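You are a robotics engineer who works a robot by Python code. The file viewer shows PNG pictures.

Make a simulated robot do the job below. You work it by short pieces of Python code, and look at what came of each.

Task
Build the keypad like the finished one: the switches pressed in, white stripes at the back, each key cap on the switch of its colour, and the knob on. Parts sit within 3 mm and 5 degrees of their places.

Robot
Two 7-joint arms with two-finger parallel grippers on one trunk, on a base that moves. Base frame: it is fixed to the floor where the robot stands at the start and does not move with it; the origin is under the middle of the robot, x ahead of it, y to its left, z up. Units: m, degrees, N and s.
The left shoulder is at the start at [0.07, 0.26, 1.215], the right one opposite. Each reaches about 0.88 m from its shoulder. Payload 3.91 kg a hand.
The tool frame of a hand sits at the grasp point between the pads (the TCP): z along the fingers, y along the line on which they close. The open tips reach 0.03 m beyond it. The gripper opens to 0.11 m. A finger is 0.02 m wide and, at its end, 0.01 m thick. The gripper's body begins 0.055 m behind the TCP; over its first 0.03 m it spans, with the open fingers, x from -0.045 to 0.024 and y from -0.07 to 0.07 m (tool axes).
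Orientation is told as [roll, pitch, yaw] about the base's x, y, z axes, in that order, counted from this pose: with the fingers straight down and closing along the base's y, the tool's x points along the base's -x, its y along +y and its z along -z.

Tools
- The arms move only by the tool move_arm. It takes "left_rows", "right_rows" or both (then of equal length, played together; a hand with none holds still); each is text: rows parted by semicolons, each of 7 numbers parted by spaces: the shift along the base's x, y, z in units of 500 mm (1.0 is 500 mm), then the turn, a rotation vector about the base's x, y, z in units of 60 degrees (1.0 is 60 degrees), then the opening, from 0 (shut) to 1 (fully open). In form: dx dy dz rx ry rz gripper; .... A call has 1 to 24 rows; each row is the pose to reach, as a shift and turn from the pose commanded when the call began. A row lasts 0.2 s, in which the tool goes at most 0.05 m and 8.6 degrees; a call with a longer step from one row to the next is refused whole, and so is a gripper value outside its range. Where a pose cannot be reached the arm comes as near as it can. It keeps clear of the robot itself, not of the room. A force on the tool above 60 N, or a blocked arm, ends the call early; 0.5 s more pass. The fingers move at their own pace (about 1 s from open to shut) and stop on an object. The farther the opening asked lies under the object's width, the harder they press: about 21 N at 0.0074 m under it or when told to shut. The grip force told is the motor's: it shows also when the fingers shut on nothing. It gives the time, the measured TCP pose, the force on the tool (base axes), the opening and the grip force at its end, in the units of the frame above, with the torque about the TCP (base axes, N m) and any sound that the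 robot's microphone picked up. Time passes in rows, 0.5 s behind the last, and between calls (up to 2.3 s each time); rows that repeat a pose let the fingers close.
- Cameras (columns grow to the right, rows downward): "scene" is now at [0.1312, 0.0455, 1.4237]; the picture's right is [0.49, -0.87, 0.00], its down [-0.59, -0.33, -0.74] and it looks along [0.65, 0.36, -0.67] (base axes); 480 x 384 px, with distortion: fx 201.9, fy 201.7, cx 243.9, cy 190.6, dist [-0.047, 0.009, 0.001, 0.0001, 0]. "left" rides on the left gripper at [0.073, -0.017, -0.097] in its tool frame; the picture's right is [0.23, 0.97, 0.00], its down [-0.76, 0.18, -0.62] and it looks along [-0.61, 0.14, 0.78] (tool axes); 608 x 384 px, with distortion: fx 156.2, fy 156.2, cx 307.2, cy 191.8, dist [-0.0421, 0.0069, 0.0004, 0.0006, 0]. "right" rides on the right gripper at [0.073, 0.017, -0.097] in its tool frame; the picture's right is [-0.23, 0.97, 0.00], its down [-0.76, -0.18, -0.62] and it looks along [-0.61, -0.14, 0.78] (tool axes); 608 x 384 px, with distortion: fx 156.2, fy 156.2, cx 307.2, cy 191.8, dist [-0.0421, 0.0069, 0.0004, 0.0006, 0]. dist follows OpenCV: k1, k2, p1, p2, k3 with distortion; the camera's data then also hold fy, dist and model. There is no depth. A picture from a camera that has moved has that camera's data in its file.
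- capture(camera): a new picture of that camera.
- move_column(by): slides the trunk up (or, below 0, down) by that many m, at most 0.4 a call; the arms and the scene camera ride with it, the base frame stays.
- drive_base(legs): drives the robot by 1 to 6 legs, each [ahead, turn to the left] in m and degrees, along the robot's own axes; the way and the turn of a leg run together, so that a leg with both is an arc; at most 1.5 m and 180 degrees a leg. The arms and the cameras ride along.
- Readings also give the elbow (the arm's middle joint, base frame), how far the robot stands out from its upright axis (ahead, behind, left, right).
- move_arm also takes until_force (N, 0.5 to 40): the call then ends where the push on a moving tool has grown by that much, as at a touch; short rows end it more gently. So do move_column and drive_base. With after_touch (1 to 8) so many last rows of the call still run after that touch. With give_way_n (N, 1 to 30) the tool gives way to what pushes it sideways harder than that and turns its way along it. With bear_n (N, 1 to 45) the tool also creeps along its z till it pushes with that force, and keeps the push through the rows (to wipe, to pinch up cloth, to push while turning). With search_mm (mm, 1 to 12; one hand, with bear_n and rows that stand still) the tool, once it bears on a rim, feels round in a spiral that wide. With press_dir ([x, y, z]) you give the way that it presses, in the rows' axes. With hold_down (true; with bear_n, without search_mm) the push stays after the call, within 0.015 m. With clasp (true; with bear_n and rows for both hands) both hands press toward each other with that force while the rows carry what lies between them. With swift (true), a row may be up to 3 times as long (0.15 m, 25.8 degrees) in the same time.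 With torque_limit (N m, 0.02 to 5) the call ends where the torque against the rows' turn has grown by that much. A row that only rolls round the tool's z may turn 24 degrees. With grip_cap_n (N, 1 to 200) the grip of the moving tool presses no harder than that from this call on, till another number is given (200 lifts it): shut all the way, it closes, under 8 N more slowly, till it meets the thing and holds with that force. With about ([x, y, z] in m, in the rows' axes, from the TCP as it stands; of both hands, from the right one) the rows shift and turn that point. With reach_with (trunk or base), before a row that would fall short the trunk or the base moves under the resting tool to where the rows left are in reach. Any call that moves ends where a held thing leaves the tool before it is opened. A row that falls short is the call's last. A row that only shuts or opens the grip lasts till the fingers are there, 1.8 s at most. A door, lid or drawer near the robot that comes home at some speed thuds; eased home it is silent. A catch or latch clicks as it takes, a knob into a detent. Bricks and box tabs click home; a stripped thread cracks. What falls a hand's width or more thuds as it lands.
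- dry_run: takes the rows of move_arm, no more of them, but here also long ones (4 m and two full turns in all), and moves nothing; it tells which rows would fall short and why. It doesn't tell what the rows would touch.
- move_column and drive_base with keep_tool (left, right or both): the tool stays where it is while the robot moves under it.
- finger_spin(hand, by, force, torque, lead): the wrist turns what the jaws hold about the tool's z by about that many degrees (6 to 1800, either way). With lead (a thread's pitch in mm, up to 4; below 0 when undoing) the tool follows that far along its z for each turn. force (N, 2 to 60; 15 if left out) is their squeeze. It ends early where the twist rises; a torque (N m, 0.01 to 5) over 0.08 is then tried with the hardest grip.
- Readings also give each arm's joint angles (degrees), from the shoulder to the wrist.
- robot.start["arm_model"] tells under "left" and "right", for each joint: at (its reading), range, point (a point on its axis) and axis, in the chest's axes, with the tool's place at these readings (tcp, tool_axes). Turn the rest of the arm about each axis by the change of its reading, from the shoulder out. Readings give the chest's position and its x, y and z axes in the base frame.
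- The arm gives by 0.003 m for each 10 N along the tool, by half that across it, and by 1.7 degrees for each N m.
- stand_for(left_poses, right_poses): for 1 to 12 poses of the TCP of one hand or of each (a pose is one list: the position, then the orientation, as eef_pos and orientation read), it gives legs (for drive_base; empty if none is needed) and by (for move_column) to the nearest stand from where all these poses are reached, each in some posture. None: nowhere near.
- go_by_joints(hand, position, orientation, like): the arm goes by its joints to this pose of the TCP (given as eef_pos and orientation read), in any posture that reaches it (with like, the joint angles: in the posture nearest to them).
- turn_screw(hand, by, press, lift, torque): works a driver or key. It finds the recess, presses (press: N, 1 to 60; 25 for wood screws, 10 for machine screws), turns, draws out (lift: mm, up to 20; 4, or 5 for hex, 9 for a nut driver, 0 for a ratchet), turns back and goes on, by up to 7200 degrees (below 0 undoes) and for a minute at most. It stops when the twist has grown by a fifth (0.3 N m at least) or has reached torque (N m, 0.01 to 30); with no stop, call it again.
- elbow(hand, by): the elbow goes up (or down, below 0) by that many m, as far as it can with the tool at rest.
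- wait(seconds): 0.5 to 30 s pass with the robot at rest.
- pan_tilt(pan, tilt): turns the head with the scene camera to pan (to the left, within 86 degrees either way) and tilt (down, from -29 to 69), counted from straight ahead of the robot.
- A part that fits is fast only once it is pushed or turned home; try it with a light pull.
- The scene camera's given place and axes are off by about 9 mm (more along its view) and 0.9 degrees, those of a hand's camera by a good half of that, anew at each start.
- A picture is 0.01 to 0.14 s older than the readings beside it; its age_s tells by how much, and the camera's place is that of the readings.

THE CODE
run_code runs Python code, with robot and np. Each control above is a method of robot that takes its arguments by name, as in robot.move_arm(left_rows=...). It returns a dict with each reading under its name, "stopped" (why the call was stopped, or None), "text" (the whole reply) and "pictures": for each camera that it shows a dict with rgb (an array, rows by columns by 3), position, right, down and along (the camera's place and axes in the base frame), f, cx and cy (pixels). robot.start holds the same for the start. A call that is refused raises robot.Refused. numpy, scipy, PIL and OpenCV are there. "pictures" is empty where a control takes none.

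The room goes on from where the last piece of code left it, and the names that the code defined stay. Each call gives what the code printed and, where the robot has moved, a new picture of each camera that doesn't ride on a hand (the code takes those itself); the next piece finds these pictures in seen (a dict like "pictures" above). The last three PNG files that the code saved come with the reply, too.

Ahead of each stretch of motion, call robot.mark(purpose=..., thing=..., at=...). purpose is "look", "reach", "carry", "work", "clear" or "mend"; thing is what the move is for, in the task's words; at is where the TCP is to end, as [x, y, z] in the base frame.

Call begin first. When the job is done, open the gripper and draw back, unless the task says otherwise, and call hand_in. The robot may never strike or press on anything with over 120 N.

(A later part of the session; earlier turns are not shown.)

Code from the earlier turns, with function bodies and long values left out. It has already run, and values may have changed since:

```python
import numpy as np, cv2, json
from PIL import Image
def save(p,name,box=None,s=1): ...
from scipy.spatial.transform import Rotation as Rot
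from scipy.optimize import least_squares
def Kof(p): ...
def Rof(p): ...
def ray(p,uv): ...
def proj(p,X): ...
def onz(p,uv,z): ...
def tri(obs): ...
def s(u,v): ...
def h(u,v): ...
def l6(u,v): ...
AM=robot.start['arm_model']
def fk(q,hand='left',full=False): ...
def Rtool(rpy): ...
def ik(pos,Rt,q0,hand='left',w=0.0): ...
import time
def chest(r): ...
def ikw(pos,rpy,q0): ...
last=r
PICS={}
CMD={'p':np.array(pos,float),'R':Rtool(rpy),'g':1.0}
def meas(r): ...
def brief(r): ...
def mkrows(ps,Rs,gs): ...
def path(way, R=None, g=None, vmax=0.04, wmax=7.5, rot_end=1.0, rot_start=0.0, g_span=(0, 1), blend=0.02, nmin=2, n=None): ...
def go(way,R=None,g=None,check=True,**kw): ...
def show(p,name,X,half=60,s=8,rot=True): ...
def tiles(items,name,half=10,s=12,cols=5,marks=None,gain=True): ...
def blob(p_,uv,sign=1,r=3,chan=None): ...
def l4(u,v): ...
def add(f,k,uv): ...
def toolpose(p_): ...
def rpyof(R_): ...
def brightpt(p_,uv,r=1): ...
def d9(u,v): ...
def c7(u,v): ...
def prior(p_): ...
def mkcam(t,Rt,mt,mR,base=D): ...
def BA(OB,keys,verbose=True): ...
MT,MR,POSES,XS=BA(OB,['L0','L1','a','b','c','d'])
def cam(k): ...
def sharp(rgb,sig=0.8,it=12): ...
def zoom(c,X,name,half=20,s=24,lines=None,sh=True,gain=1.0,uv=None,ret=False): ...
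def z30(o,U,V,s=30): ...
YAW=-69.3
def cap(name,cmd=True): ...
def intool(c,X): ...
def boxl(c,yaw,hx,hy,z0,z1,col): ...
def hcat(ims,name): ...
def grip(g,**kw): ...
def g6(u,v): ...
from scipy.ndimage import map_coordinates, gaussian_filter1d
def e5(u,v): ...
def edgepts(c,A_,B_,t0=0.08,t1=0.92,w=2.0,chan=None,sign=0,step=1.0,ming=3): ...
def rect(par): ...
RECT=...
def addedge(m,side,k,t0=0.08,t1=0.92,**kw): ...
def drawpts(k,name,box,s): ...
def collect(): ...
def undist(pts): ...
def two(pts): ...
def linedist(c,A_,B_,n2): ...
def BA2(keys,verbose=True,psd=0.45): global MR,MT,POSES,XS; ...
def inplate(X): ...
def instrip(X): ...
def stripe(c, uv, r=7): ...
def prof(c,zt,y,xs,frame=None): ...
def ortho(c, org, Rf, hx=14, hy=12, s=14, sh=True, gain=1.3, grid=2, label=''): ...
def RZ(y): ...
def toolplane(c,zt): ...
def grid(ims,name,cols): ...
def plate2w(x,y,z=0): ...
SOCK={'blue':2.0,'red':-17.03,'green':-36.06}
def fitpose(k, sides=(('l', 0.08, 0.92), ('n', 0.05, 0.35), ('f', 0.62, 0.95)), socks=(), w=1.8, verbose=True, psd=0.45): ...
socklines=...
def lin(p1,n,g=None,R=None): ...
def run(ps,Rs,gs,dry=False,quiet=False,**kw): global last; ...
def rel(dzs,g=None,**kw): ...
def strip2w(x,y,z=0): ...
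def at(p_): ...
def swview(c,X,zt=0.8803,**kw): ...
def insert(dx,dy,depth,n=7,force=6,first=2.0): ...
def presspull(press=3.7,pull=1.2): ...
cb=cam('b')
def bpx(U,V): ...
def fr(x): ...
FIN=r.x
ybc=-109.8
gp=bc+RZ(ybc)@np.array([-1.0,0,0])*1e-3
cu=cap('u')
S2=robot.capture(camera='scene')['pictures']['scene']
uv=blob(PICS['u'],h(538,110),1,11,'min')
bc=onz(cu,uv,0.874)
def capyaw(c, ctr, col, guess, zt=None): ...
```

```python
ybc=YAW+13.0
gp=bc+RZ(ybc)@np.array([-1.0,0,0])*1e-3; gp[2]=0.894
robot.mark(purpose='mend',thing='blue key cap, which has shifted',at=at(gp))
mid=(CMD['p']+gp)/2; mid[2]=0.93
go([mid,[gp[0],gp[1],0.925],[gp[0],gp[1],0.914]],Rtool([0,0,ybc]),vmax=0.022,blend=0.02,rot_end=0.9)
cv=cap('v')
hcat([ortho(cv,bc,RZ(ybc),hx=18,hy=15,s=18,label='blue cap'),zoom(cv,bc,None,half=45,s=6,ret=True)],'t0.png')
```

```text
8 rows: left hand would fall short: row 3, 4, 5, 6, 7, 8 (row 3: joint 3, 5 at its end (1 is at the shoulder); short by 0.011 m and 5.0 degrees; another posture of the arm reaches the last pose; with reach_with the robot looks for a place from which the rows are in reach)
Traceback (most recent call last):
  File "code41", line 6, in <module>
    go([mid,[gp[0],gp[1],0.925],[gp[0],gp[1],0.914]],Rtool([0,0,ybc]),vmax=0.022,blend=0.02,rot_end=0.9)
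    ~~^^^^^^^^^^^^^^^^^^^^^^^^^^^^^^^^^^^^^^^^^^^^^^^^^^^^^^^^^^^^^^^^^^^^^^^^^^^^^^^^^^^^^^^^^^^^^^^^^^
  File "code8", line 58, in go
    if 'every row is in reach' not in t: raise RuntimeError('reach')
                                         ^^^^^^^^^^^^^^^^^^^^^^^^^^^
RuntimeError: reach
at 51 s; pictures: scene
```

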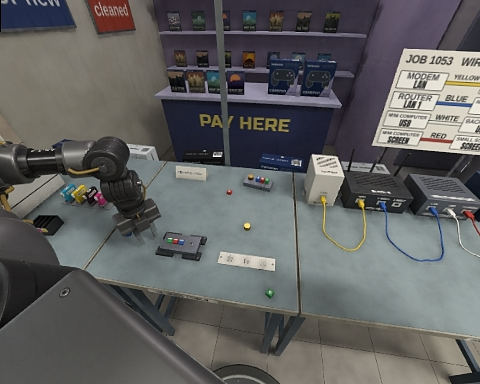

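```python
def ikB(pos,rpy,dz=0,turn=0,q0=(105,70,-120,120,-70,0,60),back=0):
    Rb=RZ(turn); c0=np.array([0.112-back,0,1.215+dz])
    pos=Rb.T@(np.array(pos)-c0); Rt=Rb.T@Rtool(rpy)
    rg=np.array(AM['left']['range']).copy(); rg[1,1]=90; mid=rg.mean(1); hw=(rg[:,1]-rg[:,0])/2
    def f(q):
        p_,R_=fk(q); return np.r_[(p_-pos)*100,Rot.from_matrix(R_@Rt.T).as_rotvec()*30,0.05*((q-mid)/hw)**4]
    r=least_squares(f,np.array(q0,float),bounds=(rg[:,0],rg[:,1]),max_nfev=40)
    return r.x.round(0),round(float(np.linalg.norm(r.fun[:6])),2),round(float(np.min(np.minimum(r.x-rg[:,0],rg[:,1]-r.x)[:6])))
for dz,turn in ((0.06,0),(0.1,0),(0.14,0),(0,8),(0,12),(-0.05,10)):
    print(dz,turn)
    for nm,pos,y in (('bcap',[0.405,0.585,0.894],-56),('bcap hi',[0.405,0.585,0.94],-56),('pad',[0.446,0.428,0.92],-69),('rcap',[0.745,0.398,0.894],-70),('gcap',[0.463,0.09,0.894],-70)):
        print('   ',nm,*ikB(pos,[0,0,y],dz,turn))
```

```text
0.06 0
    bcap [ 37.  90. -64. 109. -65.  -8.  51.] 0.58 0
    bcap hi [ 48.  90. -64. 111. -77.  -6.  54.] 1.83 0
    pad [  93.   72. -118.  129.  -70.  -14.   76.] 0.0 14
    rcap [  87.   30. -116.   52.  -66.   15.   46.] 0.0 18
    gcap [  91.    6. -121.  123.  -63.  -15.  133.] 0.0 21
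0.1 0
    bcap [ 50.  88. -84. 105. -57. -10.  48.] 0.0 2
    bcap hi [ 39.  90. -64. 109. -67.  -8.  51.] 0.77 0
    pad [  81.   71. -111.  125.  -67.  -19.   71.] 0.0 17
    rcap [  83.   27. -119.   47.  -61.   17.   46.] 0.0 23
    gcap [  85.    7. -121.  118.  -64.  -19.  129.] 0.0 20
0.14 0
    bcap [  63.   84. -105.  101.  -49.  -10.   47.] 0.0 6
    bcap hi [ 52.  89. -85. 106. -58. -10.  49.] 0.0 1
    pad [  70.   69. -105.  119.  -63.  -22.   66.] 0.0 21
    rcap [  78.   24. -122.   39.  -57.   20.   45.] 0.0 25
    gcap [  78.    8. -120.  112.  -64.  -23.  123.] 0.0 20
0 8
    bcap [ 105.   80. -120.  110.  -75.   -3.   55.] 0.0 9
    bcap hi [ 121.   80. -129.  113.  -80.    2.   57.] 0.0 4
    pad [ 108.   59. -123.  129.  -70.   -3.   80.] 0.0 14
    rcap [  93.   14. -126.   40.  -68.   28.   43.] 0.0 16
    gcap [ 101.   -1. -117.  122.  -61.   -4.  131.] 0.0 22
0 12
    bcap [ 104.   72. -121.  108.  -72.   -1.   56.] 0.0 12
    bcap hi [ 117.   72. -128.  110.  -76.    3.   58.] 0.0 8
    pad [ 107.   52. -122.  125.  -69.   -2.   79.] 0.0 15
    rcap [  91.    3. -139.   29.  -63.   42.   44.] 0.0 8
    gcap [ 101.   -4. -115.  118.  -62.   -2.  127.] 0.0 19
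-0.05 10
    bcap [ 120.   76. -129.  112.  -78.    3.   58.] 0.0 6
    bcap hi [ 134.   74. -137.  113.  -82.    8.   59.] 0.0 2
    pad [ 118.   55. -126.  129.  -71.    5.   81.] 0.0 13
    rcap [  98.   10. -132.   39.  -69.   36.   43.] 0.0 15
    gcap [ 109.   -1. -113.  123.  -61.    3.  132.] 0.0 21
at 51 s; pictures: none, as the robot has not moved
```

```python
robot.mark(purpose='mend',thing='blue key cap, which has shifted',at=at(gp))
r=robot.drive_base(legs=[[0,10]],keep_tool='left'); last=r; brief(r); print(r['robot x, y, heading'],r['chest position'],r['right_eef_pos'])
t_,R_=meas(r); print(CMD['p'],t_)
CMD['p']=t_; CMD['R']=Rtool([0,0,r['left_orientation'][2]])
cw=cap('w',cmd=False)
uv=blob(PICS['w'],proj(cw,bc)[0],1,11,'min'); print(onz(cw,uv,0.874))
mid=(CMD['p']+gp)/2; mid[2]=0.928
P_=path([mid,[gp[0],gp[1],0.924],[gp[0],gp[1],0.914]],Rtool([0,0,ybc]),vmax=0.022,blend=0.02,rot_end=0.9)
run(*P_,dry=True)
save(PICS['w'],'l0.png',None,2)
```

```text
{'clock': 53.3, 'stopped': None, 'left_eef_pos': [0.4204, 0.4908, 0.9125], 'left_orientation': [0.0, -0.4, -109.9], 'left_ft_force': [0.7, -0.7, 0.4], 'left_wrist_torque': [0.01, 0.02, 0.02], 'left_grip_width': 0.0316, 'left_grip_force': 0.2, 'left_joint angles': [111.0, 66.2, -126.7, 123.8, -70.8, -2.3, 24.8]}
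[0.1137, 0.0045, 9.9] [0.1121, 0.0004, 1.2115] [0.6192, -0.2843, 1.1737]
[0.41843874 0.49084088 0.912     ] [0.4204 0.4908 0.9125]
w cam-tcp [0.4188 0.4904 0.9118] read [0.4204 0.4908 0.9125] cmd [0.4204 0.4908 0.9125] rpy [ 9.0000e-02 -3.9000e-01 -1.0998e+02]
[0.40542706 0.5853694  0.874     ]
8 rows: every row is in reach
at 53 s; pictures: scene, l0.png
```

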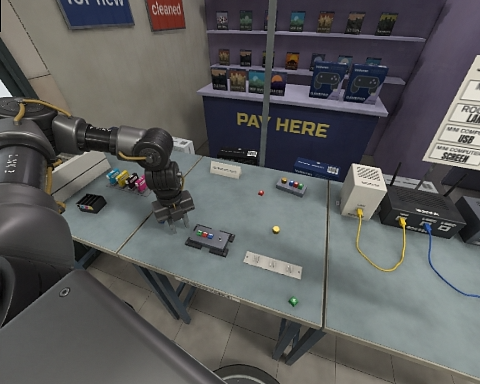

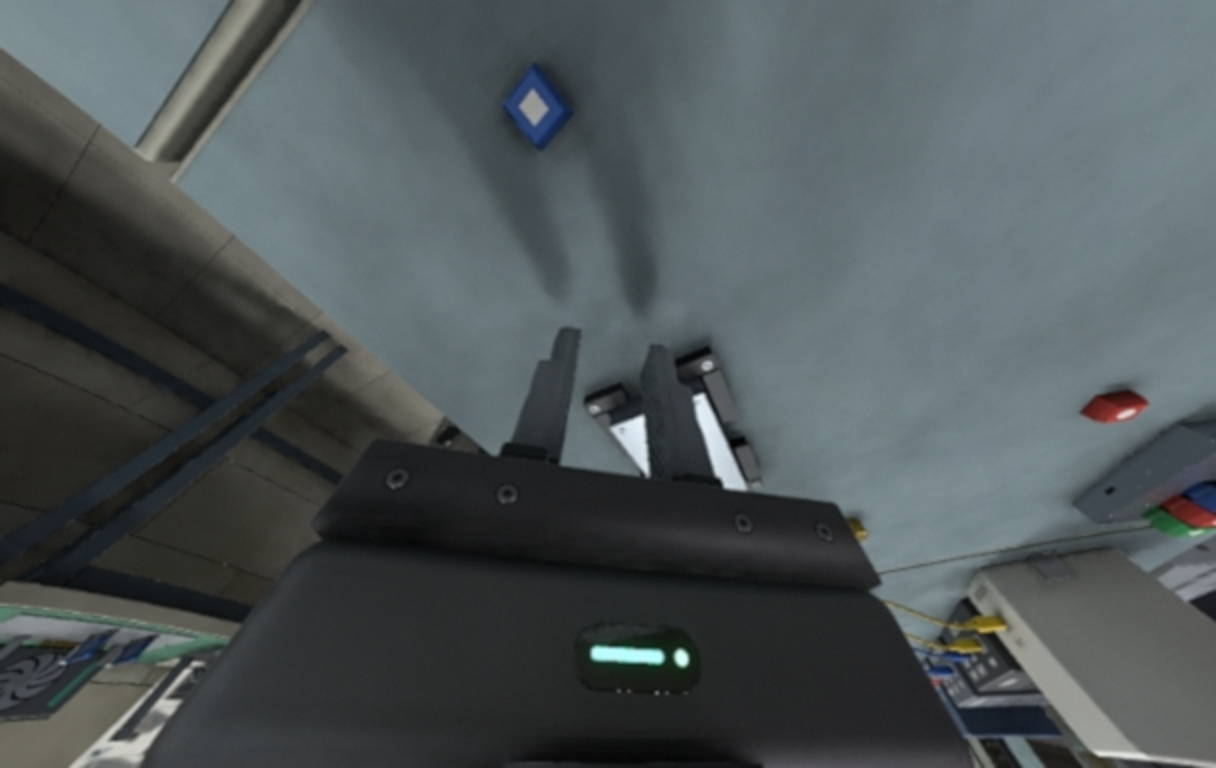

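```python
CMD['p']=np.array([0.4192,0.4907,0.9121]); CMD['R']=Rtool([0,-0.2,-109.9])
go([mid,[gp[0],gp[1],0.924],[gp[0],gp[1],0.914]],Rtool([0,0,ybc]),vmax=0.022,blend=0.02,rot_end=0.9,check=False)
cv=cap('v',cmd=False)
hcat([ortho(cv,bc,RZ(ybc),hx=18,hy=15,s=18,label='blue cap'),zoom(cv,bc,None,half=45,s=6,ret=True)],'t0.png')
uv=blob(PICS['v'],proj(cv,bc)[0],1,6,'min'); print(onz(cv,uv,0.874)); print(tri([(cv,uv),(cu,blob(PICS['u'],proj(cu,bc)[0],1,11,'min')),(cw,blob(PICS['w'],proj(cw,bc)[0],1,11,'min'))]))
```

```text
{'clock': 55.3, 'stopped': None, 'left_eef_pos': [0.4056, 0.5855, 0.9146], 'left_orientation': [0.0, -0.1, -56.1], 'left_ft_force': [0.4, 0.2, 0.0], 'left_wrist_torque': [0.02, 0.0, 0.01], 'left_grip_width': 0.0316, 'left_grip_force': 0.0, 'left_joint angles': [114.5, 75.8, -127.6, 110.6, -75.0, 0.7, 57.0]}
  >> left joints allow a turn about the tool's z of: [230.0, -110.0]
v cam-tcp [0.4065 0.5853 0.9151] read [0.4056 0.5855 0.9146] cmd [0.4043 0.5861 0.914 ] rpy [ -0.    -0.17 -56.15]
[0.40410346 0.58660008 0.874     ]
(array([0.40482518, 0.58558124, 0.87191965]), [array([-0.2,  0. ]), array([ 0.4, -0.3]), array([-0.3, -0. ])])
at 55 s; pictures: scene, t0.png
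```

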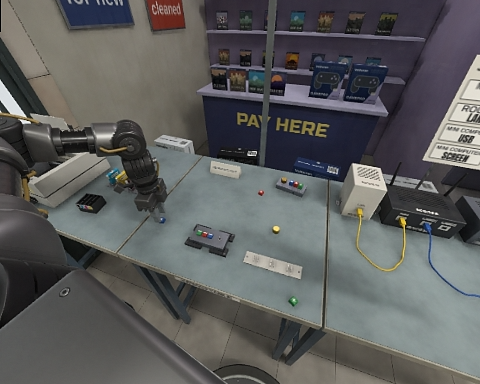

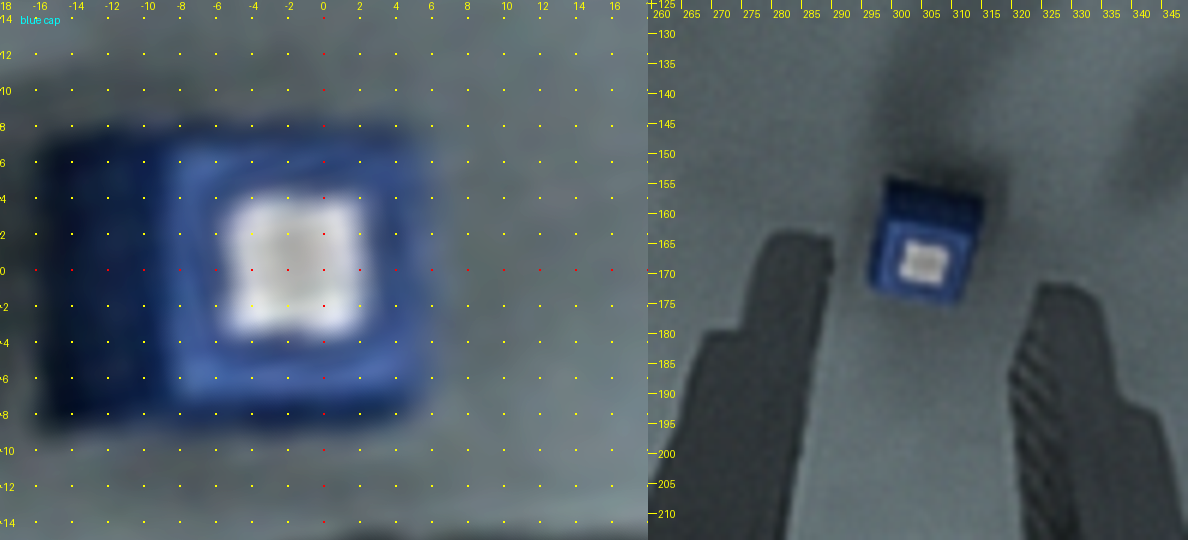

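```python
ZC=0.8727
bc=onz(cv,uv,ZC); tgt=bc+RZ(ybc)@np.array([-1.1,0,0])*1e-3; tgt[2]=0.8942
CMD['p']=cv['tcp'].copy()*0.7+CMD['p']*0.3
robot.mark(purpose='reach',thing='blue key cap',at=at(tgt))
d=tgt-cv['tcp']; print(d.round(4))
go([CMD['p']+d],vmax=0.009,check=False)
cx_=cap('x',cmd=False)
print(intool(cx_,onz(cx_,blob(PICS['x'],proj(cx_,bc)[0],1,6,'min'),ZC)))
hcat([ortho(cx_,*toolplane(cx_,21.5),hx=18,hy=15,s=18,label='blue cap'),zoom(cx_,bc,None,half=45,s=6,ret=True)],'t0.png')
```

```text
[-0.002   0.0016 -0.0207]
{'clock': 56.2, 'stopped': None, 'left_eef_pos': [0.4025, 0.5873, 0.8928], 'left_orientation': [-0.1, -0.1, -56.2], 'left_ft_force': [-0.6, 0.4, -0.2], 'left_wrist_torque': [0.0, 0.01, 0.0], 'left_grip_width': 0.0316, 'left_grip_force': 0.1, 'left_joint angles': [111.1, 75.8, -128.2, 109.5, -71.7, -1.0, 55.7]}
  >> left joints allow a turn about the tool's z of: [230.0, -110.0]
x cam-tcp [0.403  0.5884 0.8937] read [0.4025 0.5873 0.8928] cmd [0.4035 0.5872 0.8939] rpy [-3.000e-02 -7.000e-02 -5.629e+01]
[-2.4  0.4 20.6]
at 56 s; pictures: scene, t0.png
```

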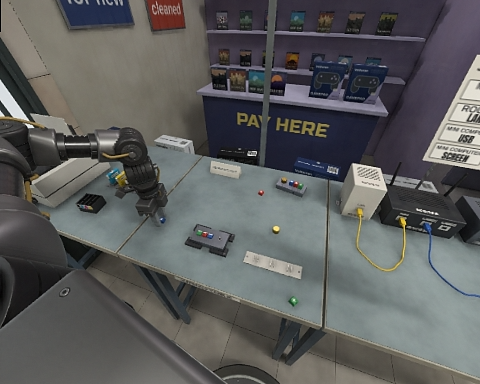

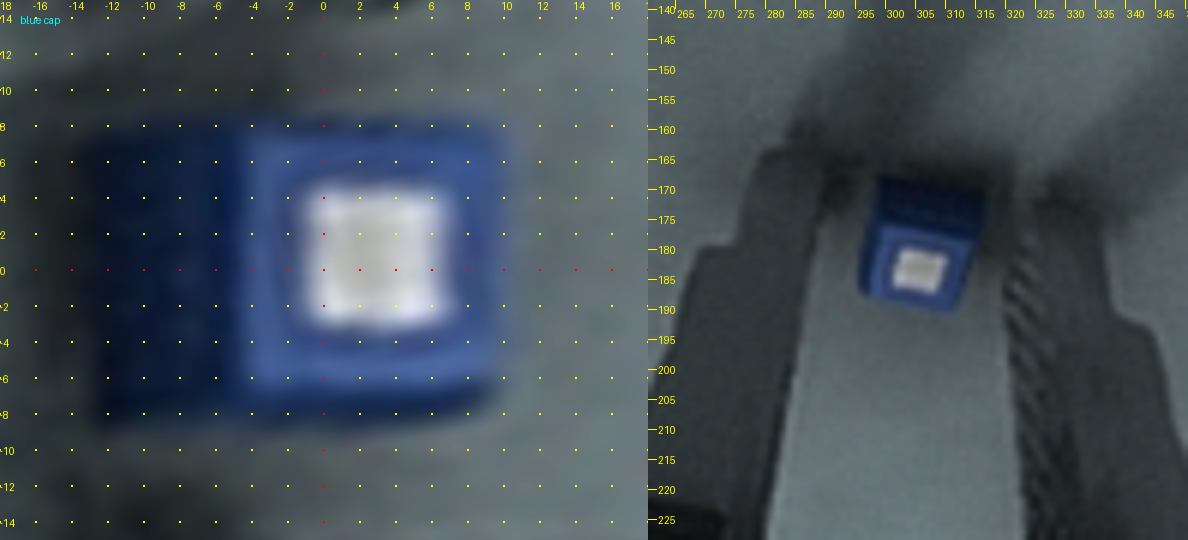

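```python
r=grip(0.0)
cy_=cap('y',cmd=False)
def legend(k,ctr,r=6): return blob(PICS[k],proj(cam(k),ctr)[0],1,r,'min')
print(intool(cy_,onz(cy_,legend('y',bc),ZC)))
hcat([zoom(cam(k),None,None,uv=(305,195),half=50,s=6,ret=True,gain=1.3) for k in ('v','y')],'t0.png')
grid([ortho(c_,*toolplane(c_,21.0),hx=18,hy=15,s=16,label=nm,gain=1.5) for nm,c_ in (('x',cx_),('y',cy_))],'t1.png',2)
```

```text
{'clock': 56.7, 'stopped': None, 'left_eef_pos': [0.4039, 0.5871, 0.8949], 'left_orientation': [-0.1, -0.1, -56.2], 'left_ft_force': [0.2, -0.2, 0.7], 'left_wrist_torque': [0.03, 0.01, -0.02], 'left_grip_width': 0.0166, 'left_grip_force': 21.2, 'left_joint angles': [111.3, 75.8, -128.2, 109.5, -71.8, -0.9, 55.7]}
  >> left joints allow a turn about the tool's z of: [230.0, -110.0]
y cam-tcp [0.4043 0.5878 0.8944] read [0.4039 0.5871 0.8949] cmd [0.4035 0.5872 0.8939] rpy [ -0.07  -0.11 -56.22]
[-2.8  0.1 22. ]
at 57 s; pictures: scene, t0.png, t1.png
```

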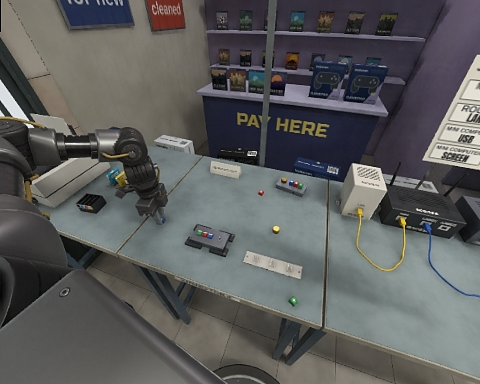

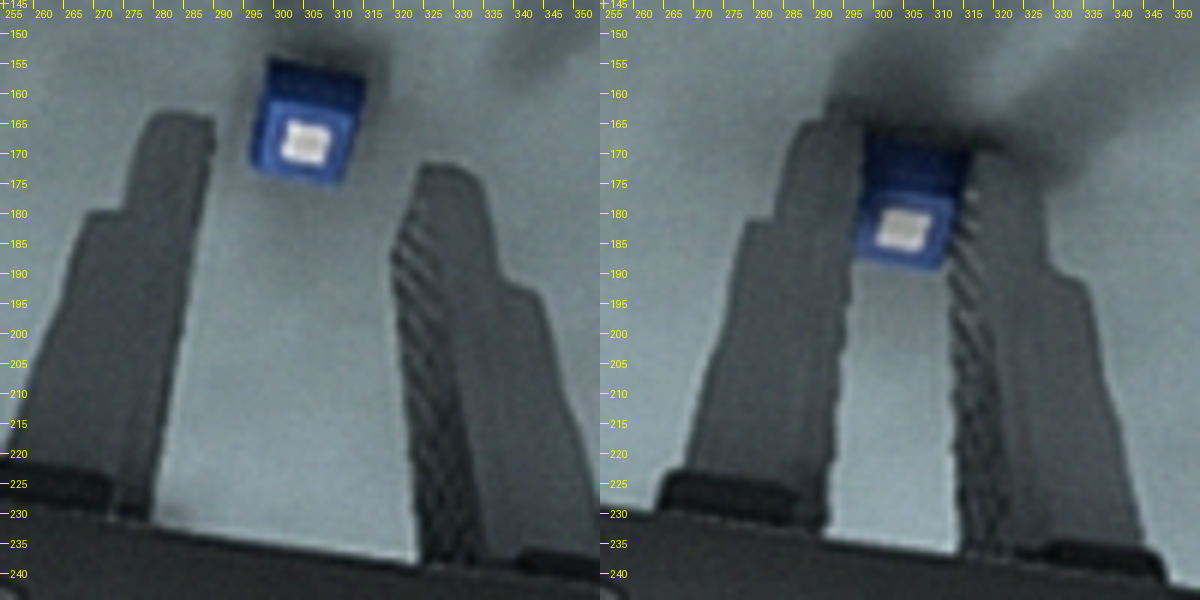

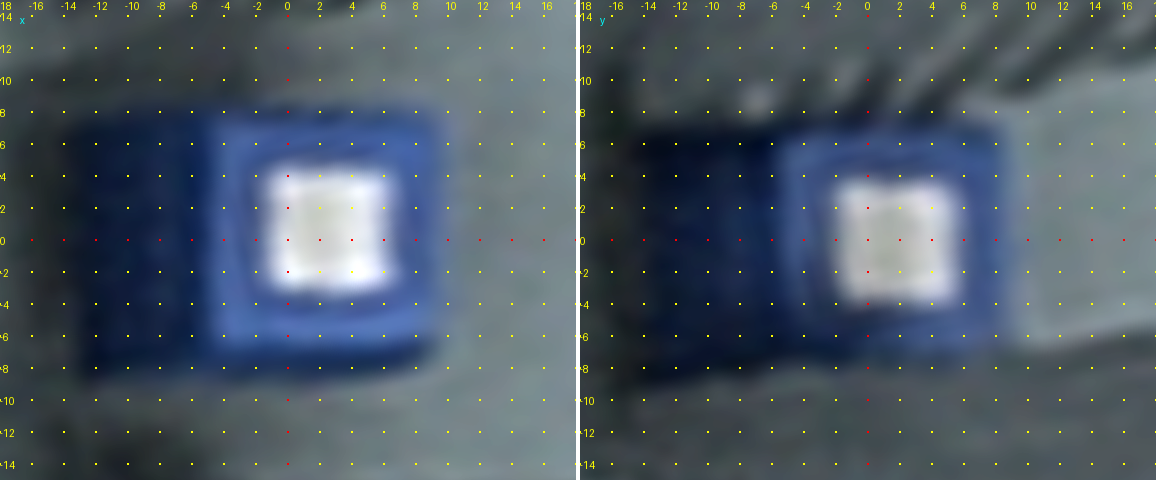

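```python
from scipy.ndimage import gaussian_filter
def fitmark(c,org,Rf,shape,x0=(0,0),yaw0=0,chan=0,size0=None,fix=None,verbose=True,reach=6.0):
    # white mark on a cap's top: centre, yaw, size in the plane through org (frame Rf)
    size0=size0 or {'sq':3.65,'ci':4.2,'cr':4.6}[shape]
    ctr=proj(c,np.array(org)+Rf@np.array([x0[0],x0[1],0])*1e-3)[0]; hh=22; ss=5
    u0,v0=int(round(ctr[0]))-hh,int(round(ctr[1]))-hh; n=2*hh+1
    g=(np.arange(n*ss)+.5)/ss-.5; UU,VV=np.meshgrid(u0+g,v0+g)
    nn=undist(np.stack([UU.ravel(),VV.ravel()],1)); dd=np.c_[nn,np.ones(len(nn))]@np.array([c['right'],c['down'],c['along']])
    o=Rf.T@(c['position']-org); dd=dd@Rf; t=-o[2]/dd[:,2]
    X=((o[0]+t*dd[:,0])*1e3).reshape(UU.shape); Y=((o[1]+t*dd[:,1])*1e3).reshape(UU.shape)
    dn=lambda A:A.reshape(n,ss,n,ss).mean((1,3))
    Xp,Yp=dn(X),dn(Y); img=np.array(Image.fromarray(c['rgb']).crop((u0,v0,u0+n,v0+n))).astype(float); I=img@np.array([.299,.587,.114])
    def sd(p_,X,Y):
        a=np.radians(p_[2]); x=(X-p_[0])*np.cos(a)+(Y-p_[1])*np.sin(a); y=-(X-p_[0])*np.sin(a)+(Y-p_[1])*np.cos(a); s_=p_[3]
        if shape=='sq': return np.maximum(abs(x),abs(y))-s_,x,y
        if shape=='ci': return np.hypot(x,y)-s_,x,y
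        return np.minimum(np.maximum(abs(x)-s_,abs(y)-s_*0.28),np.maximum(abs(y)-s_,abs(x)-s_*0.28)),x,y
    p_=np.array([x0[0],x0[1],yaw0,size0,0.75])
    for it in range(3):
        _,x,y=sd(p_,Xp,Yp); m=np.maximum(abs(x),abs(y))<reach
        def res(p_):
            M=np.clip(0.5-sd(p_,X,Y)[0]/0.25,0,1); M=dn(gaussian_filter(M,abs(p_[4])*ss))
            A_=np.stack([M[m],(M*x)[m],(M*y)[m],1+0*M[m],x[m],y[m]],1); w=np.linalg.lstsq(A_,I[m],rcond=None)[0]; return np.r_[A_@w-I[m],(p_[2]-yaw0)*0.05]
        r=least_squares(res,p_,diff_step=None,x_scale=[.1,.1,1,.1,.1],jac='3-point'); p_=r.x
    if verbose: print('mark',shape,p_.round(2),'rms',r.fun.std().round(1))
    return p_
for k in ('x','y'): fitmark(cam(k),*toolplane(cam(k),21.5),'sq',(2.3,0))
for k in ('u','w','v'): fitmark(cam(k),np.array([0.405,0.5855,ZC]),RZ(ybc),'sq',(0,0))
for k in ('o','s','t'): fitmark(cam(k),np.array([0.4181,0.4899,ZC]),RZ(YAW+49.5),'sq',(0,0))
for i,sh in ((-1,'sq'),(0,'ci'),(1,'cr')): fitmark(cb,FIN[:3]+RZ(FIN[3])@np.array([i*0.01903,0,0]),RZ(FIN[3]),sh)
OFF=2.3; YP=float(RECT['plate'][3])
hv=plate2w(SOCK['blue']-OFF,0.3,48)
robot.mark(purpose='carry',thing='blue key cap',at=at(plate2w(SOCK['blue']-OFF,0,40)))
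p0=CMD['p'].copy()
go([p0+[0,0,0.05],[hv[0],hv[1],0.95],hv],Rtool([0,0.1,YP]),vmax=0.035,blend=0.022,rot_start=0.2,rot_end=0.85)
cap('z'); SD1=(('l',0.08,0.92),('n',0.05,0.35),('n',0.45,0.85),('f',0.45,0.95))
cz=fitpose('z',sides=SD1)
fitmark(cz,*toolplane(cz,21.5),'sq',(2.3,0))
hcat([drawpts('z',0,(260,90,370,220),4),zoom(cz,None,None,uv=(308,165),half=36,s=10,gain=1.5,lines=socklines,ret=True)],'l0.png')
```

```text
mark sq [ 2.77  0.74 -1.38  3.73  0.68] rms 1.6
mark sq [ 1.94 -0.15 -1.57  3.73  0.75] rms 5.5
mark sq [-0.06 -0.4  -0.23  3.62  0.63] rms 1.6
mark sq [ 0.12  0.11 -0.41  3.6   0.63] rms 1.7
mark sq [-0.67  0.21 -0.14  3.78  0.62] rms 2.1
mark sq [ 0.07 -0.26  0.07  3.66  0.63] rms 2.1
mark sq [ 0.19 -0.06 -0.38  3.68  0.63] rms 2.9
mark sq [0.34 0.58 0.21 3.64 0.63] rms 2.0
mark sq [-0.24  0.12  0.15  3.69  0.63] rms 2.2
mark ci [-0.08  0.1   0.    4.24  0.65] rms 1.8
mark cr [0.09 0.12 0.12 4.6  0.61] rms 2.7
10 rows: every row is in reach
{'clock': 58.6, 'stopped': 'stopped in row 8 (left hand): the held thing left the tool; the commanded pose is now the measured one', 'left_eef_pos': [0.4321, 0.4828, 0.9455], 'left_orientation': [0.3, 0.1, -63.9], 'left_ft_force': [0.0, -0.9, -0.8], 'left_wrist_torque': [-0.04, -0.03, 0.0], 'left_grip_width': 0.0002, 'left_grip_force': 16.7, 'left_joint angles': [112.5, 64.4, -121.1, 124.9, -76.0, 1.4, 74.3]}
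  >> left joints allow a turn about the tool's z of: [240.0, -90.0]
  >> stopped in row 8 (left hand): the held thing left the tool; the commanded pose is now the measured one
z cam-tcp [0.4315 0.4814 0.9447] read [0.4321 0.4828 0.9455] cmd [0.4321 0.4828 0.9455] rpy [  0.32   0.1  -63.95]
z shift [ 0.97 -1.44  0.87 -0.02 -0.01  0.01] res px [ 0.03  0.14 -0.02  0.16 -0.08  0.  ] tcp in plate [-90.06   6.49  64.24] cmd in plate [-92.1    6.43  63.64] rpy [  0.32   0.07 -63.94]
mark sq [-0.68  3.05 12.15  3.68  0.02] rms 0.9
at 59 s; pictures: scene, l0.png
```

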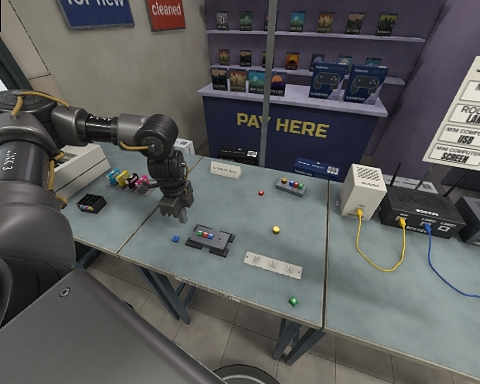

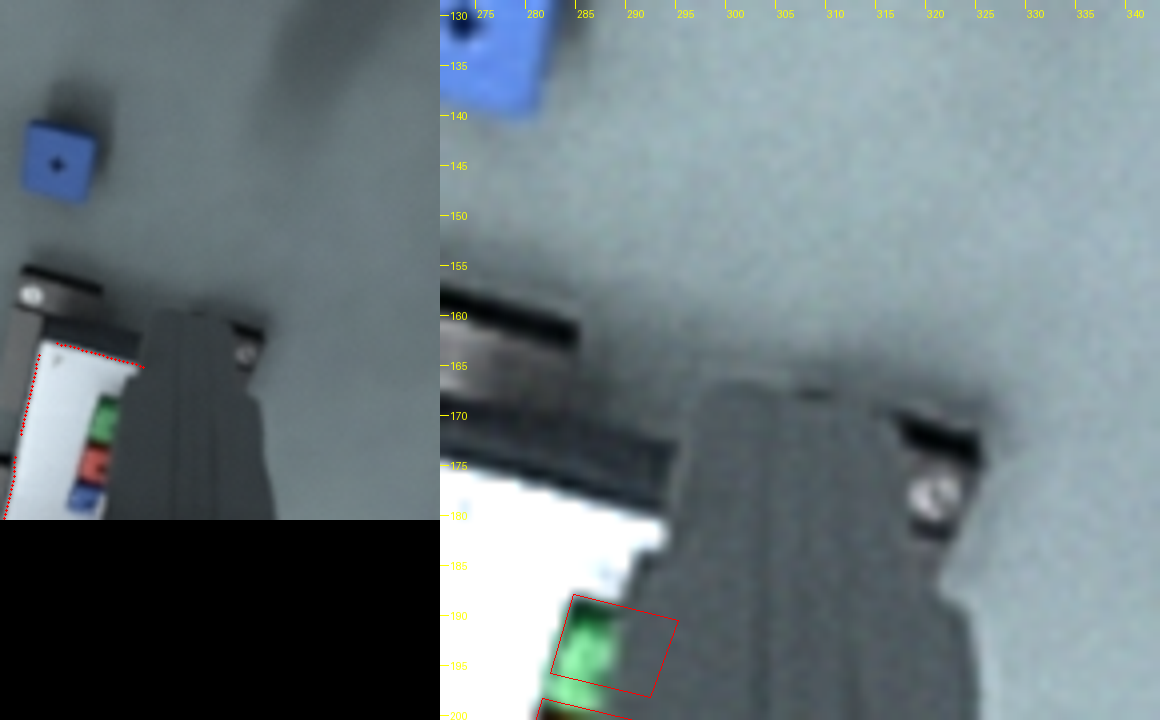

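```python
POSES.pop('z',None); PICS['z']['cmd']=None
cz=fitpose('z',sides=(('l',0.55,0.92),('n',0.05,0.35),('n',0.45,0.6)))
uv=blob(PICS['z'],(274,130.7),-1,3,2); uc=onz(cz,uv,ZC); print(uv,uc.round(4),inplate(uc))
hcat([ortho(cz,uc,RZ(YAW),hx=18,hy=16,s=18,label='upside down'),zoom(cz,uc,None,half=24,s=12,ret=True)],'t0.png')
save(PICS['z'],'l0.png',None,2)
# did the hand move when the fingers shut (x -> y)?
for box in ((20,20,200,170),(420,20,600,200),(230,10,400,110)):
    a,b=[cv2.cvtColor(PICS[k]['rgb'],cv2.COLOR_RGB2GRAY)[box[1]:box[3],box[0]:box[2]].astype(np.float32) for k in ('x','y')]
    W=np.eye(2,3,dtype=np.float32)
    try: cc_,W=cv2.findTransformECC(a,b,W,cv2.MOTION_TRANSLATION,(3,100,1e-6),None,3); print(box,round(cc_,3),W[:,2].round(2))
    except Exception as e: print(box,'fail')
save(PICS['y'],'l1.png',None,2)
```

```text
z shift [ 1.13 -1.33  0.86 -0.02 -0.01  0.01] res px [ 0.05  0.11 -0.04  0.14  0.17 -0.22] tcp in plate [-89.92   6.51  64.09] cmd in plate None rpy [  0.32   0.07 -63.94]
[273.77470868 130.78420371] [0.3871 0.4828 0.8727] [-108.    -35.7    -9.16]
(20, 20, 200, 170) 0.994 [ 0.21 -0.31]
(420, 20, 600, 200) 0.998 [-0.83 -1.06]
(230, 10, 400, 110) 0.967 [ 0.55 -0.38]
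at 59 s; pictures: t0.png, l0.png, l1.png
```

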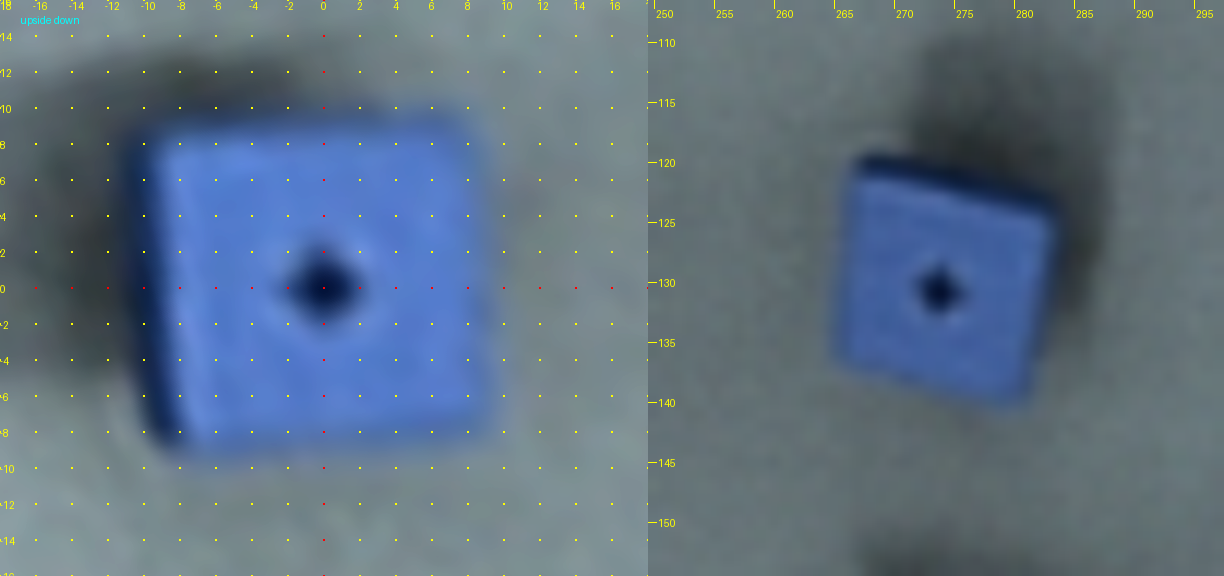

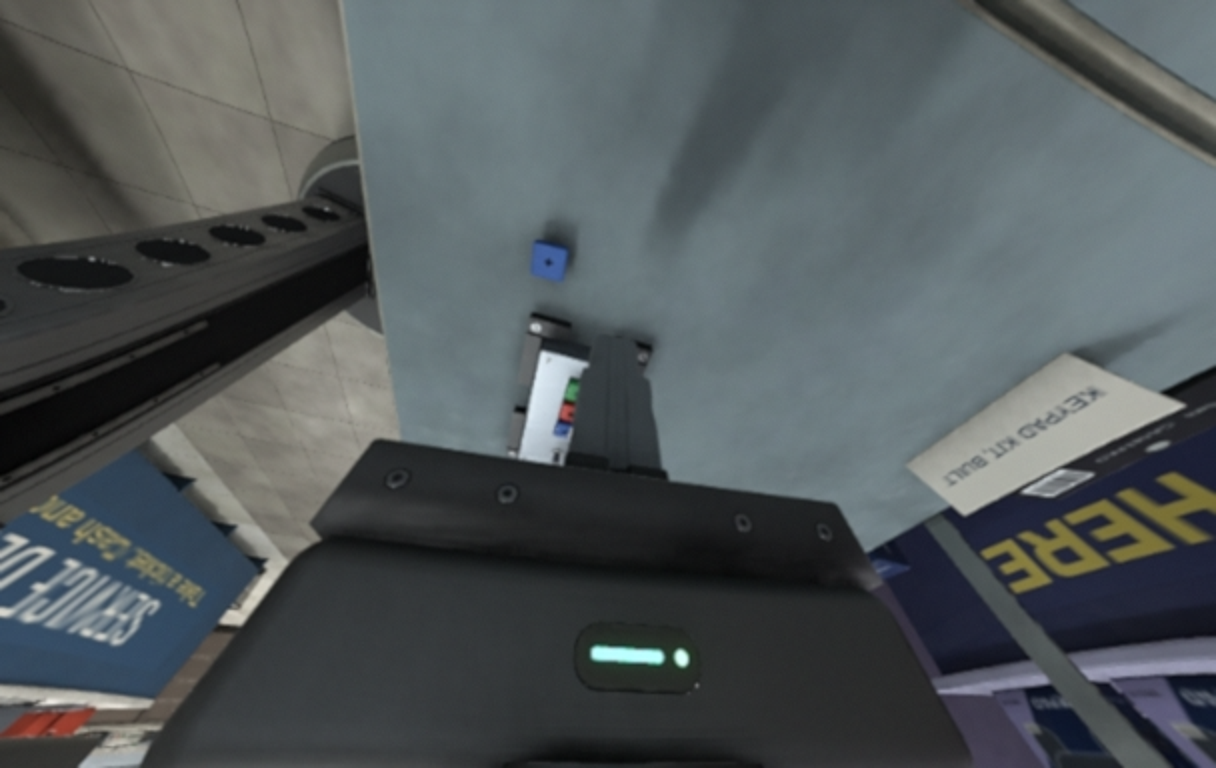

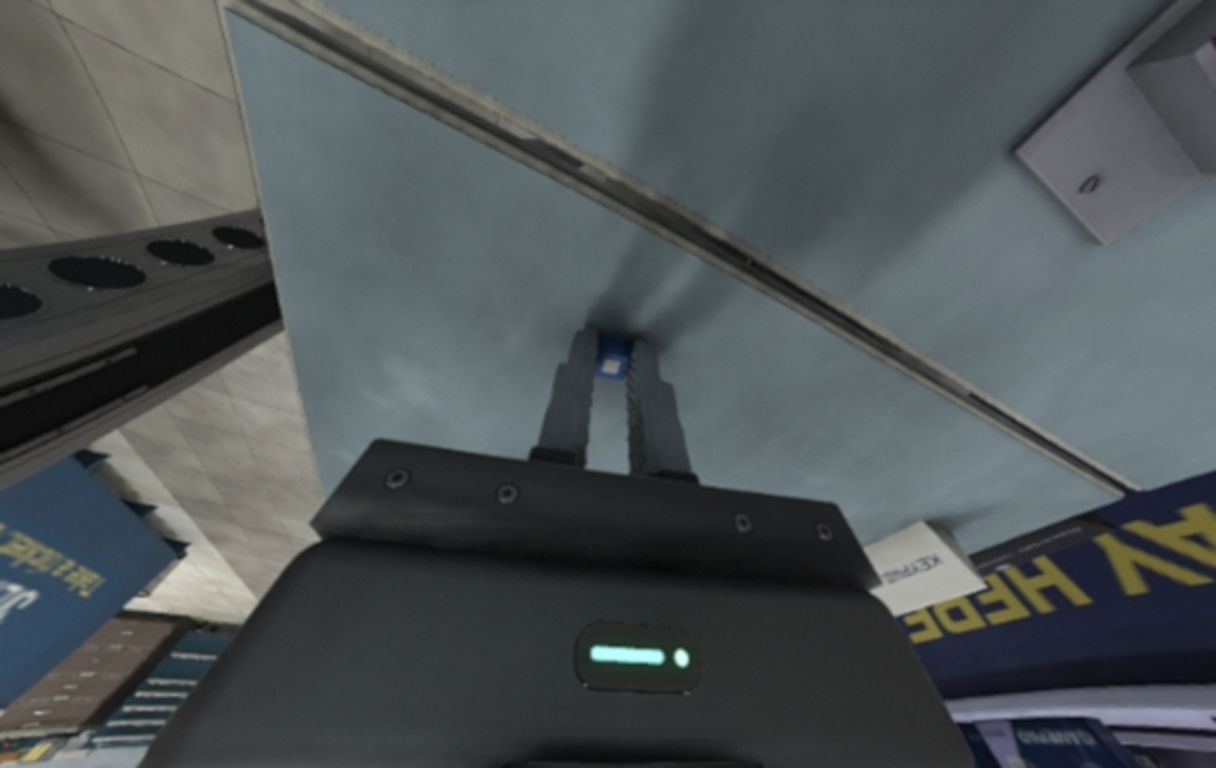

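```python
def planealign(ka,kb,pts,z0,freez=False,sig=1.0):
    ca,cb_=cam(ka),cam(kb)
    def hp(c):
        g=c['rgb'].astype(float).mean(2); return np.log(gaussian_filter(g,sig)+5)-np.log(gaussian_filter(g,6)+5)
    A_,B_=hp(ca),hp(cb_)
    def res(x):
        P_=pts.copy(); P_[:,2]=z0
        qa=proj(ca,P_); c2=dict(cb_); c2['position']=cb_['position']+x[:3]*1e-3; qb=proj(c2,P_)
        return map_coordinates(A_,[qa[:,1],qa[:,0]],order=1)-map_coordinates(B_,[qb[:,1],qb[:,0]],order=1)
    r=least_squares(res,np.zeros(3),loss='soft_l1',f_scale=0.03,diff_step=None,x_scale=1,jac='3-point'); return r.x,r.cost
mask=np.zeros((384,608),np.uint8)
cv2.line(mask,(120,5),(520,220),1,24); cv2.line(mask,(117,8),(160,230),1,8); cv2.fillPoly(mask,[np.array([[505,75],[590,5],[600,80],[552,125]])],1); mask[150:240,250:360]=0
vv,uu=np.nonzero(mask); sel=np.arange(0,len(uu),3)
pts=np.array([onz(cam('x'),(u,v),0.861) for u,v in zip(uu[sel],vv[sel])])
dx,cst=planealign('x','y',pts,0.861); print('x->y true move mm',((cam('y')['tcp']-cam('x')['tcp'])*1000+dx).round(2),cst)
def tilt(yaw,p): return Rtool([0,p,yaw])
def tcp_for(c_world,Rt,cx,cz): return np.array(c_world)-Rt@np.array([cx,0,cz])*1e-3
ucc=np.array([uc[0],uc[1],0.867]); yuc=YAW+4.5
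for y in (yuc,yuc-90,yuc+90,yuc-180):
    print('yaw',round(y))
    for pch in (-40,0,50):
        Rt=tilt(y,pch); print('   ',pch,*ikB(tcp_for(ucc,Rt,1,32),[0,pch,y],-0.003,9.9,q0=(110,65,-121,124,-60,0,74+(y+64)if y<20 else 160)))
```

```text
x->y true move mm [0.72 0.01 0.78] 1.8152772691485957
yaw -65
    -40 [ 41.  90. -65. 111. -45.  25.  38.] 1.19 0
    0 [ 106.   70. -123.  130.  -73.   -7.   72.] 0.0 11
    50 [ 100.   15. -147.  121.  -84.    3.  114.] 0.0 0
yaw -155
    -40 [ 103.   46. -140.   91.  -75.   41.  -42.] 0.0 7
    0 [ 106.   70. -123.  130.  -73.   -7.  -18.] 0.0 11
    50 [ -42.   46.    9.  144.    0.  -61. -125.] 1.31 0
yaw 25
    -40 [  96.   88. -147.  144.   -2.  -64.  105.] 1.6 0
    0 [ 106.   70. -123.  129.  -73.   -7.  162.] 0.0 11
    50 [  98.   37. -147.   78.  -80.   55.  124.] 0.0 0
yaw -245
    -40 [ 105.   23. -147.  126.  -78.   -2.  -70.] 0.0 0
    0 [ 106.   70. -123.  130.  -73.   -7. -108.] 0.0 11
    50 [  34.   90.  -66.  105.  -34.   37. -146.] 1.33 0
at 59 s; pictures: none, as the robot has not moved
```

```python
AX=[np.array(a)/np.linalg.norm(a) for a in AM['left']['axis']]; PT=[np.array(a) for a in AM['left']['point']]; AT=np.array(AM['left']['at']); RG=np.array(AM['left']['range'])
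def rod(a,t):
    K=np.array([[0,-a[2],a[1]],[a[2],0,-a[0]],[-a[1],a[0],0]]); return np.eye(3)+np.sin(t)*K+(1-np.cos(t))*K@K
def fkj(q):
    Rm=np.eye(3); t=np.zeros(3); A_=[];P_=[]
    for i in range(7):
        A_.append(Rm@AX[i]); P_.append(Rm@PT[i]+t); Ri=rod(AX[i],np.radians(q[i]-AT[i])); t=t+Rm@(PT[i]-Ri@PT[i]); Rm=Rm@Ri
    p_=Rm@np.array(AM['left']['tcp'])+t; A_=np.array(A_);P_=np.array(P_)
    return p_,Rm@np.array(AM['left']['tool_axes']).T,np.r_[np.cross(A_,p_-P_).T,A_.T]*np.pi/180,P_
def ikF(pos,Rt,q0,dz=-0.003,turn=9.9):
    Rb=RZ(turn); pos=Rb.T@(np.array(pos)-[0.112,0,1.215+dz]); Rt=Rb.T@Rt
    rg=RG.copy(); rg[1,1]=88; mid=rg.mean(1); hw=(rg[:,1]-rg[:,0])/2; Wt=np.r_[[100]*3,[30]*3]
    def f(q):
        p_,R_,J,_=fkj(q); return np.r_[(p_-pos)*100,Rot.from_matrix(R_@Rt.T).as_rotvec()*30,0.05*((q-mid)/hw)**4]
    def jf(q): return np.r_[fkj(q)[2]*Wt[:,None],np.diag(0.2*((q-mid)/hw)**3/hw)]
    r=least_squares(f,np.clip(q0,rg[:,0]+.1,rg[:,1]-.1),jf,bounds=(rg[:,0],rg[:,1]),max_nfev=25)
    e=np.linalg.norm(r.fun[:6]); return r.x,(float(np.min(np.minimum(r.x-rg[:,0],rg[:,1]-r.x))) if e<0.05 else -1)
t0=time.time(); q00=np.array([106,60,-123,120,-73,-7,72.])
for spot in ((0.387,0.483),(0.50,0.52),(0.56,0.44),(0.56,0.54),(0.62,0.46),(0.58,0.34)):
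    print(spot)
    for y in ((-64.8,-154.8,25.2,-244.8) if spot[0]<0.4 else range(20,-260,-30)):
        q=q00.copy(); q[6]=np.clip(72+y+65,-170,170); out=[]
        qv,m0=ikF(tcp_for([*spot,0.867],tilt(y,0),1,32),tilt(y,0),q)
        for pch in (-40,50):
            q,m=ikF(tcp_for([*spot,0.867],tilt(y,pch),1,32),tilt(y,pch),qv); out.append(round(m))
        if min(out)>=3 or spot[0]<0.4: print('   yaw',y,'vertical',round(m0),'-40,+50:',out)
print(time.time()-t0)
```

```text
(0.387, 0.483)
   yaw -64.8 vertical 12 -40,+50: [-1, 0]
   yaw -154.8 vertical 11 -40,+50: [7, -1]
   yaw 25.2 vertical 10 -40,+50: [-1, 0]
   yaw -244.8 vertical 11 -40,+50: [0, -1]
(0.5, 0.52)
(0.56, 0.44)
(0.56, 0.54)
(0.62, 0.46)
(0.58, 0.34)
6.355016469955444
at 59 s; pictures: none, as the robot has not moved
```

```python
t0=time.time(); best=[]
for dz in (0.0,0.06,0.12,0.18):
  for spot in ((0.387,0.483),(0.45,0.53),(0.50,0.50),(0.56,0.44),(0.58,0.34),(0.58,0.26),(0.42,0.28)):
    for y in ((-64.8,-154.8,25.2,-244.8) if spot[0]<0.4 else range(20,-170,-15)):
        q=q00.copy(); q[6]=np.clip(72+y+65,-170,170); out=[]
        qv,m0=ikF(tcp_for([*spot,0.867],tilt(y,0),1,32),tilt(y,0),q,dz)
        for pch in (-42,48):
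            q,m=ikF(tcp_for([*spot,0.867],tilt(y,pch),1,32),tilt(y,pch),qv,dz); out.append(round(m))
        best.append((min(out),dz,spot,y,out,round(m0)))
        if spot[0]<0.4: print(dz,y,out)
best.sort(key=lambda b:-b[0])
for dz in (0.0,0.06,0.12,0.18):
    for b in [b for b in best if b[1]==dz][:7]: print(b)
print(time.time()-t0)
```

```text
0.0 -64.8 [-1, 0]
0.0 -154.8 [6, -1]
0.0 25.2 [-1, 0]
0.0 -244.8 [0, -1]
0.06 -64.8 [1, 0]
0.06 -154.8 [10, 2]
0.06 25.2 [-1, 3]
0.06 -244.8 [0, 1]
0.12 -64.8 [7, 0]
0.12 -154.8 [12, 14]
0.12 25.2 [16, 5]
0.12 -244.8 [1, 8]
0.18 -64.8 [15, 1]
0.18 -154.8 [13, 18]
0.18 25.2 [23, 0]
0.18 -244.8 [5, 16]
(8, 0.0, (0.42, 0.28), -70, [10, 8], 5)
(4, 0.0, (0.42, 0.28), -55, [4, 7], 5)
(4, 0.0, (0.42, 0.28), -85, [16, 4], 5)
(3, 0.0, (0.58, 0.26), -130, [20, 3], 19)
(2, 0.0, (0.58, 0.26), -100, [30, 2], 19)
(2, 0.0, (0.58, 0.26), -115, [26, 2], 20)
(1, 0.0, (0.58, 0.34), -100, [27, 1], 19)
(5, 0.06, (0.42, 0.28), -40, [7, 5], 12)
(5, 0.06, (0.42, 0.28), -55, [12, 5], 12)
(5, 0.06, (0.42, 0.28), -70, [17, 5], 12)
(3, 0.06, (0.42, 0.28), -25, [3, 7], 12)
(3, 0.06, (0.42, 0.28), -85, [23, 3], 11)
(2, 0.06, (0.387, 0.483), -154.8, [10, 2], 17)
(2, 0.06, (0.45, 0.53), -130, [2, 15], 17)
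(12, 0.12, (0.387, 0.483), -154.8, [12, 14], 21)
(6, 0.12, (0.42, 0.28), 20, [11, 6], -1)
(6, 0.12, (0.42, 0.28), -160, [19, 6], 20)
(5, 0.12, (0.387, 0.483), 25.2, [16, 5], 21)
(5, 0.12, (0.42, 0.28), 5, [5, 9], -1)
(5, 0.12, (0.42, 0.28), -25, [13, 5], 19)
(3, 0.12, (0.42, 0.28), -40, [16, 3], 19)
(13, 0.18, (0.387, 0.483), -154.8, [13, 18], 24)
(10, 0.18, (0.42, 0.28), -160, [19, 10], 24)
(8, 0.18, (0.42, 0.28), 20, [9, 8], -1)
(6, 0.18, (0.42, 0.28), -10, [22, 6], 23)
(5, 0.18, (0.387, 0.483), -244.8, [5, 16], 25)
(5, 0.18, (0.45, 0.53), -70, [24, 5], 29)
(4, 0.18, (0.45, 0.53), -55, [18, 4], 29)
40.019840478897095
at 59 s; pictures: none, as the robot has not moved
```

```python
yf=-154.8; ucc=np.array([uc[0],uc[1],0.8670])
Rm_=tilt(yf,-40); Rp_=tilt(yf,50)
robot.mark(purpose='mend',thing='blue key cap, fallen upside down',at=at(tcp_for(ucc,Rm_,1,32)))
r=robot.move_column(by=0.14,keep_tool='left'); last=r; brief(r); print(r['chest position'],r['right_eef_pos'])
c1=cap('z2',cmd=False)
c1=fitpose('z2',sides=(('l',0.55,0.92),('n',0.05,0.35),('n',0.45,0.6)))
uv=blob(PICS['z2'],proj(c1,uc)[0],-1,3,2); print(onz(c1,uv,ZC).round(4),uc.round(4))
CMD['p']=c1['tcp'].copy(); CMD['R']=c1['Rt'].copy(); CMD['g']=0.0
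pre=tcp_for(ucc,Rm_,1,32+22)
P_=path([pre],Rm_,g=0.26,g_span=(0,0.7))
run(*P_,dry=True)
print(min((p_+R_@np.array([0.01,0,0.03]))[2] for p_,R_ in zip(P_[0],P_[1])))
for p_,R_ in list(zip(P_[0],P_[1]))[::2]: print(inplate(p_+R_@np.array([0,0,0.03])))
```

```text
{'clock': 61.3, 'stopped': None, 'left_eef_pos': [0.4335, 0.4811, 0.9455], 'left_orientation': [0.3, 0.3, -64.0], 'left_ft_force': [-0.4, -0.9, 0.5], 'left_wrist_torque': [0.04, 0.03, -0.01], 'left_grip_width': 0.0002, 'left_grip_force': 16.3, 'left_joint angles': [92.0, 59.7, -126.6, 113.4, -57.1, -12.6, 66.0]}
[0.1111, -0.0003, 1.3525] [0.6196, -0.2856, 1.3118]
z2 cam-tcp [0.4334 0.4812 0.9448] read [0.4335 0.4811 0.9455] cmd [0.4321 0.4828 0.9455] rpy [  0.29   0.26 -63.98]
z2 shift [ 0.24 -0.28  0.22 -0.01 -0.    0.01] res px [-0.01  0.06 -0.06  0.02  0.14 -0.07] tcp in plate [-89.75   7.22  63.52] cmd in plate None rpy [  0.29   0.25 -63.97]
[0.3871 0.483  0.8727] [0.3871 0.4828 0.8727]
14 rows: every row is in reach
0.8795999781476765
[-89.39   5.91  32.3 ]
[-89.81   2.23  28.38]
[-91.84  -2.2   23.15]
[-95.07  -7.    17.41]
[-99.07 -11.77  11.91]
[-103.35  -16.13    7.42]
[-107.4   -19.71    4.66]
at 61 s; pictures: scene
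```

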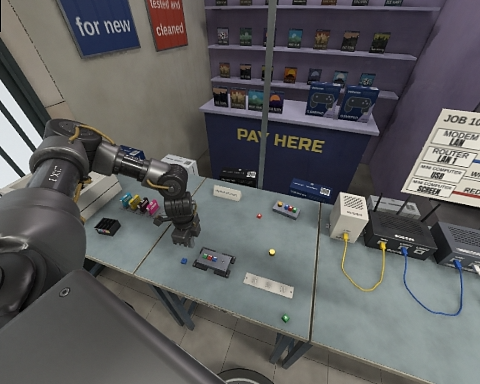

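```python
run(*P_)
c2=cap('f1')
def capbox(center,yaw,col,h=11.5):
    return boxl(center,yaw,0.0089,0.0089,center[2]-h/2000,center[2]+h/2000,col)
zoom(c2,ucc,'l0.png',half=36,s=13,gain=1.3,lines=capbox(ucc,yf,'red'))
S3=robot.capture(camera='scene')['pictures']['scene']; save(S3,'s0.png',(120,170,280,310),6)
```

```text
{'clock': 64.5, 'stopped': None, 'left_eef_pos': [0.4178, 0.4988, 0.9091], 'left_orientation': [0.2, -40.1, -154.8], 'left_ft_force': [0.2, 0.3, -0.2], 'left_wrist_torque': [0.02, -0.04, -0.02], 'left_grip_width': 0.0292, 'left_grip_force': 0.0, 'left_joint angles': [83.3, 39.2, -136.3, 70.6, -69.6, 40.0, -49.5]}
  >> left joints allow a turn about the tool's z of: [130.0, -230.0]
f1 cam-tcp [0.418  0.4982 0.9101] read [0.4178 0.4988 0.9091] cmd [0.4178 0.4973 0.909 ] rpy [   0.2   -40.07 -154.81]
l0.png origin 271 127 scale 13
at 65 s; pictures: scene, l0.png, s0.png
```

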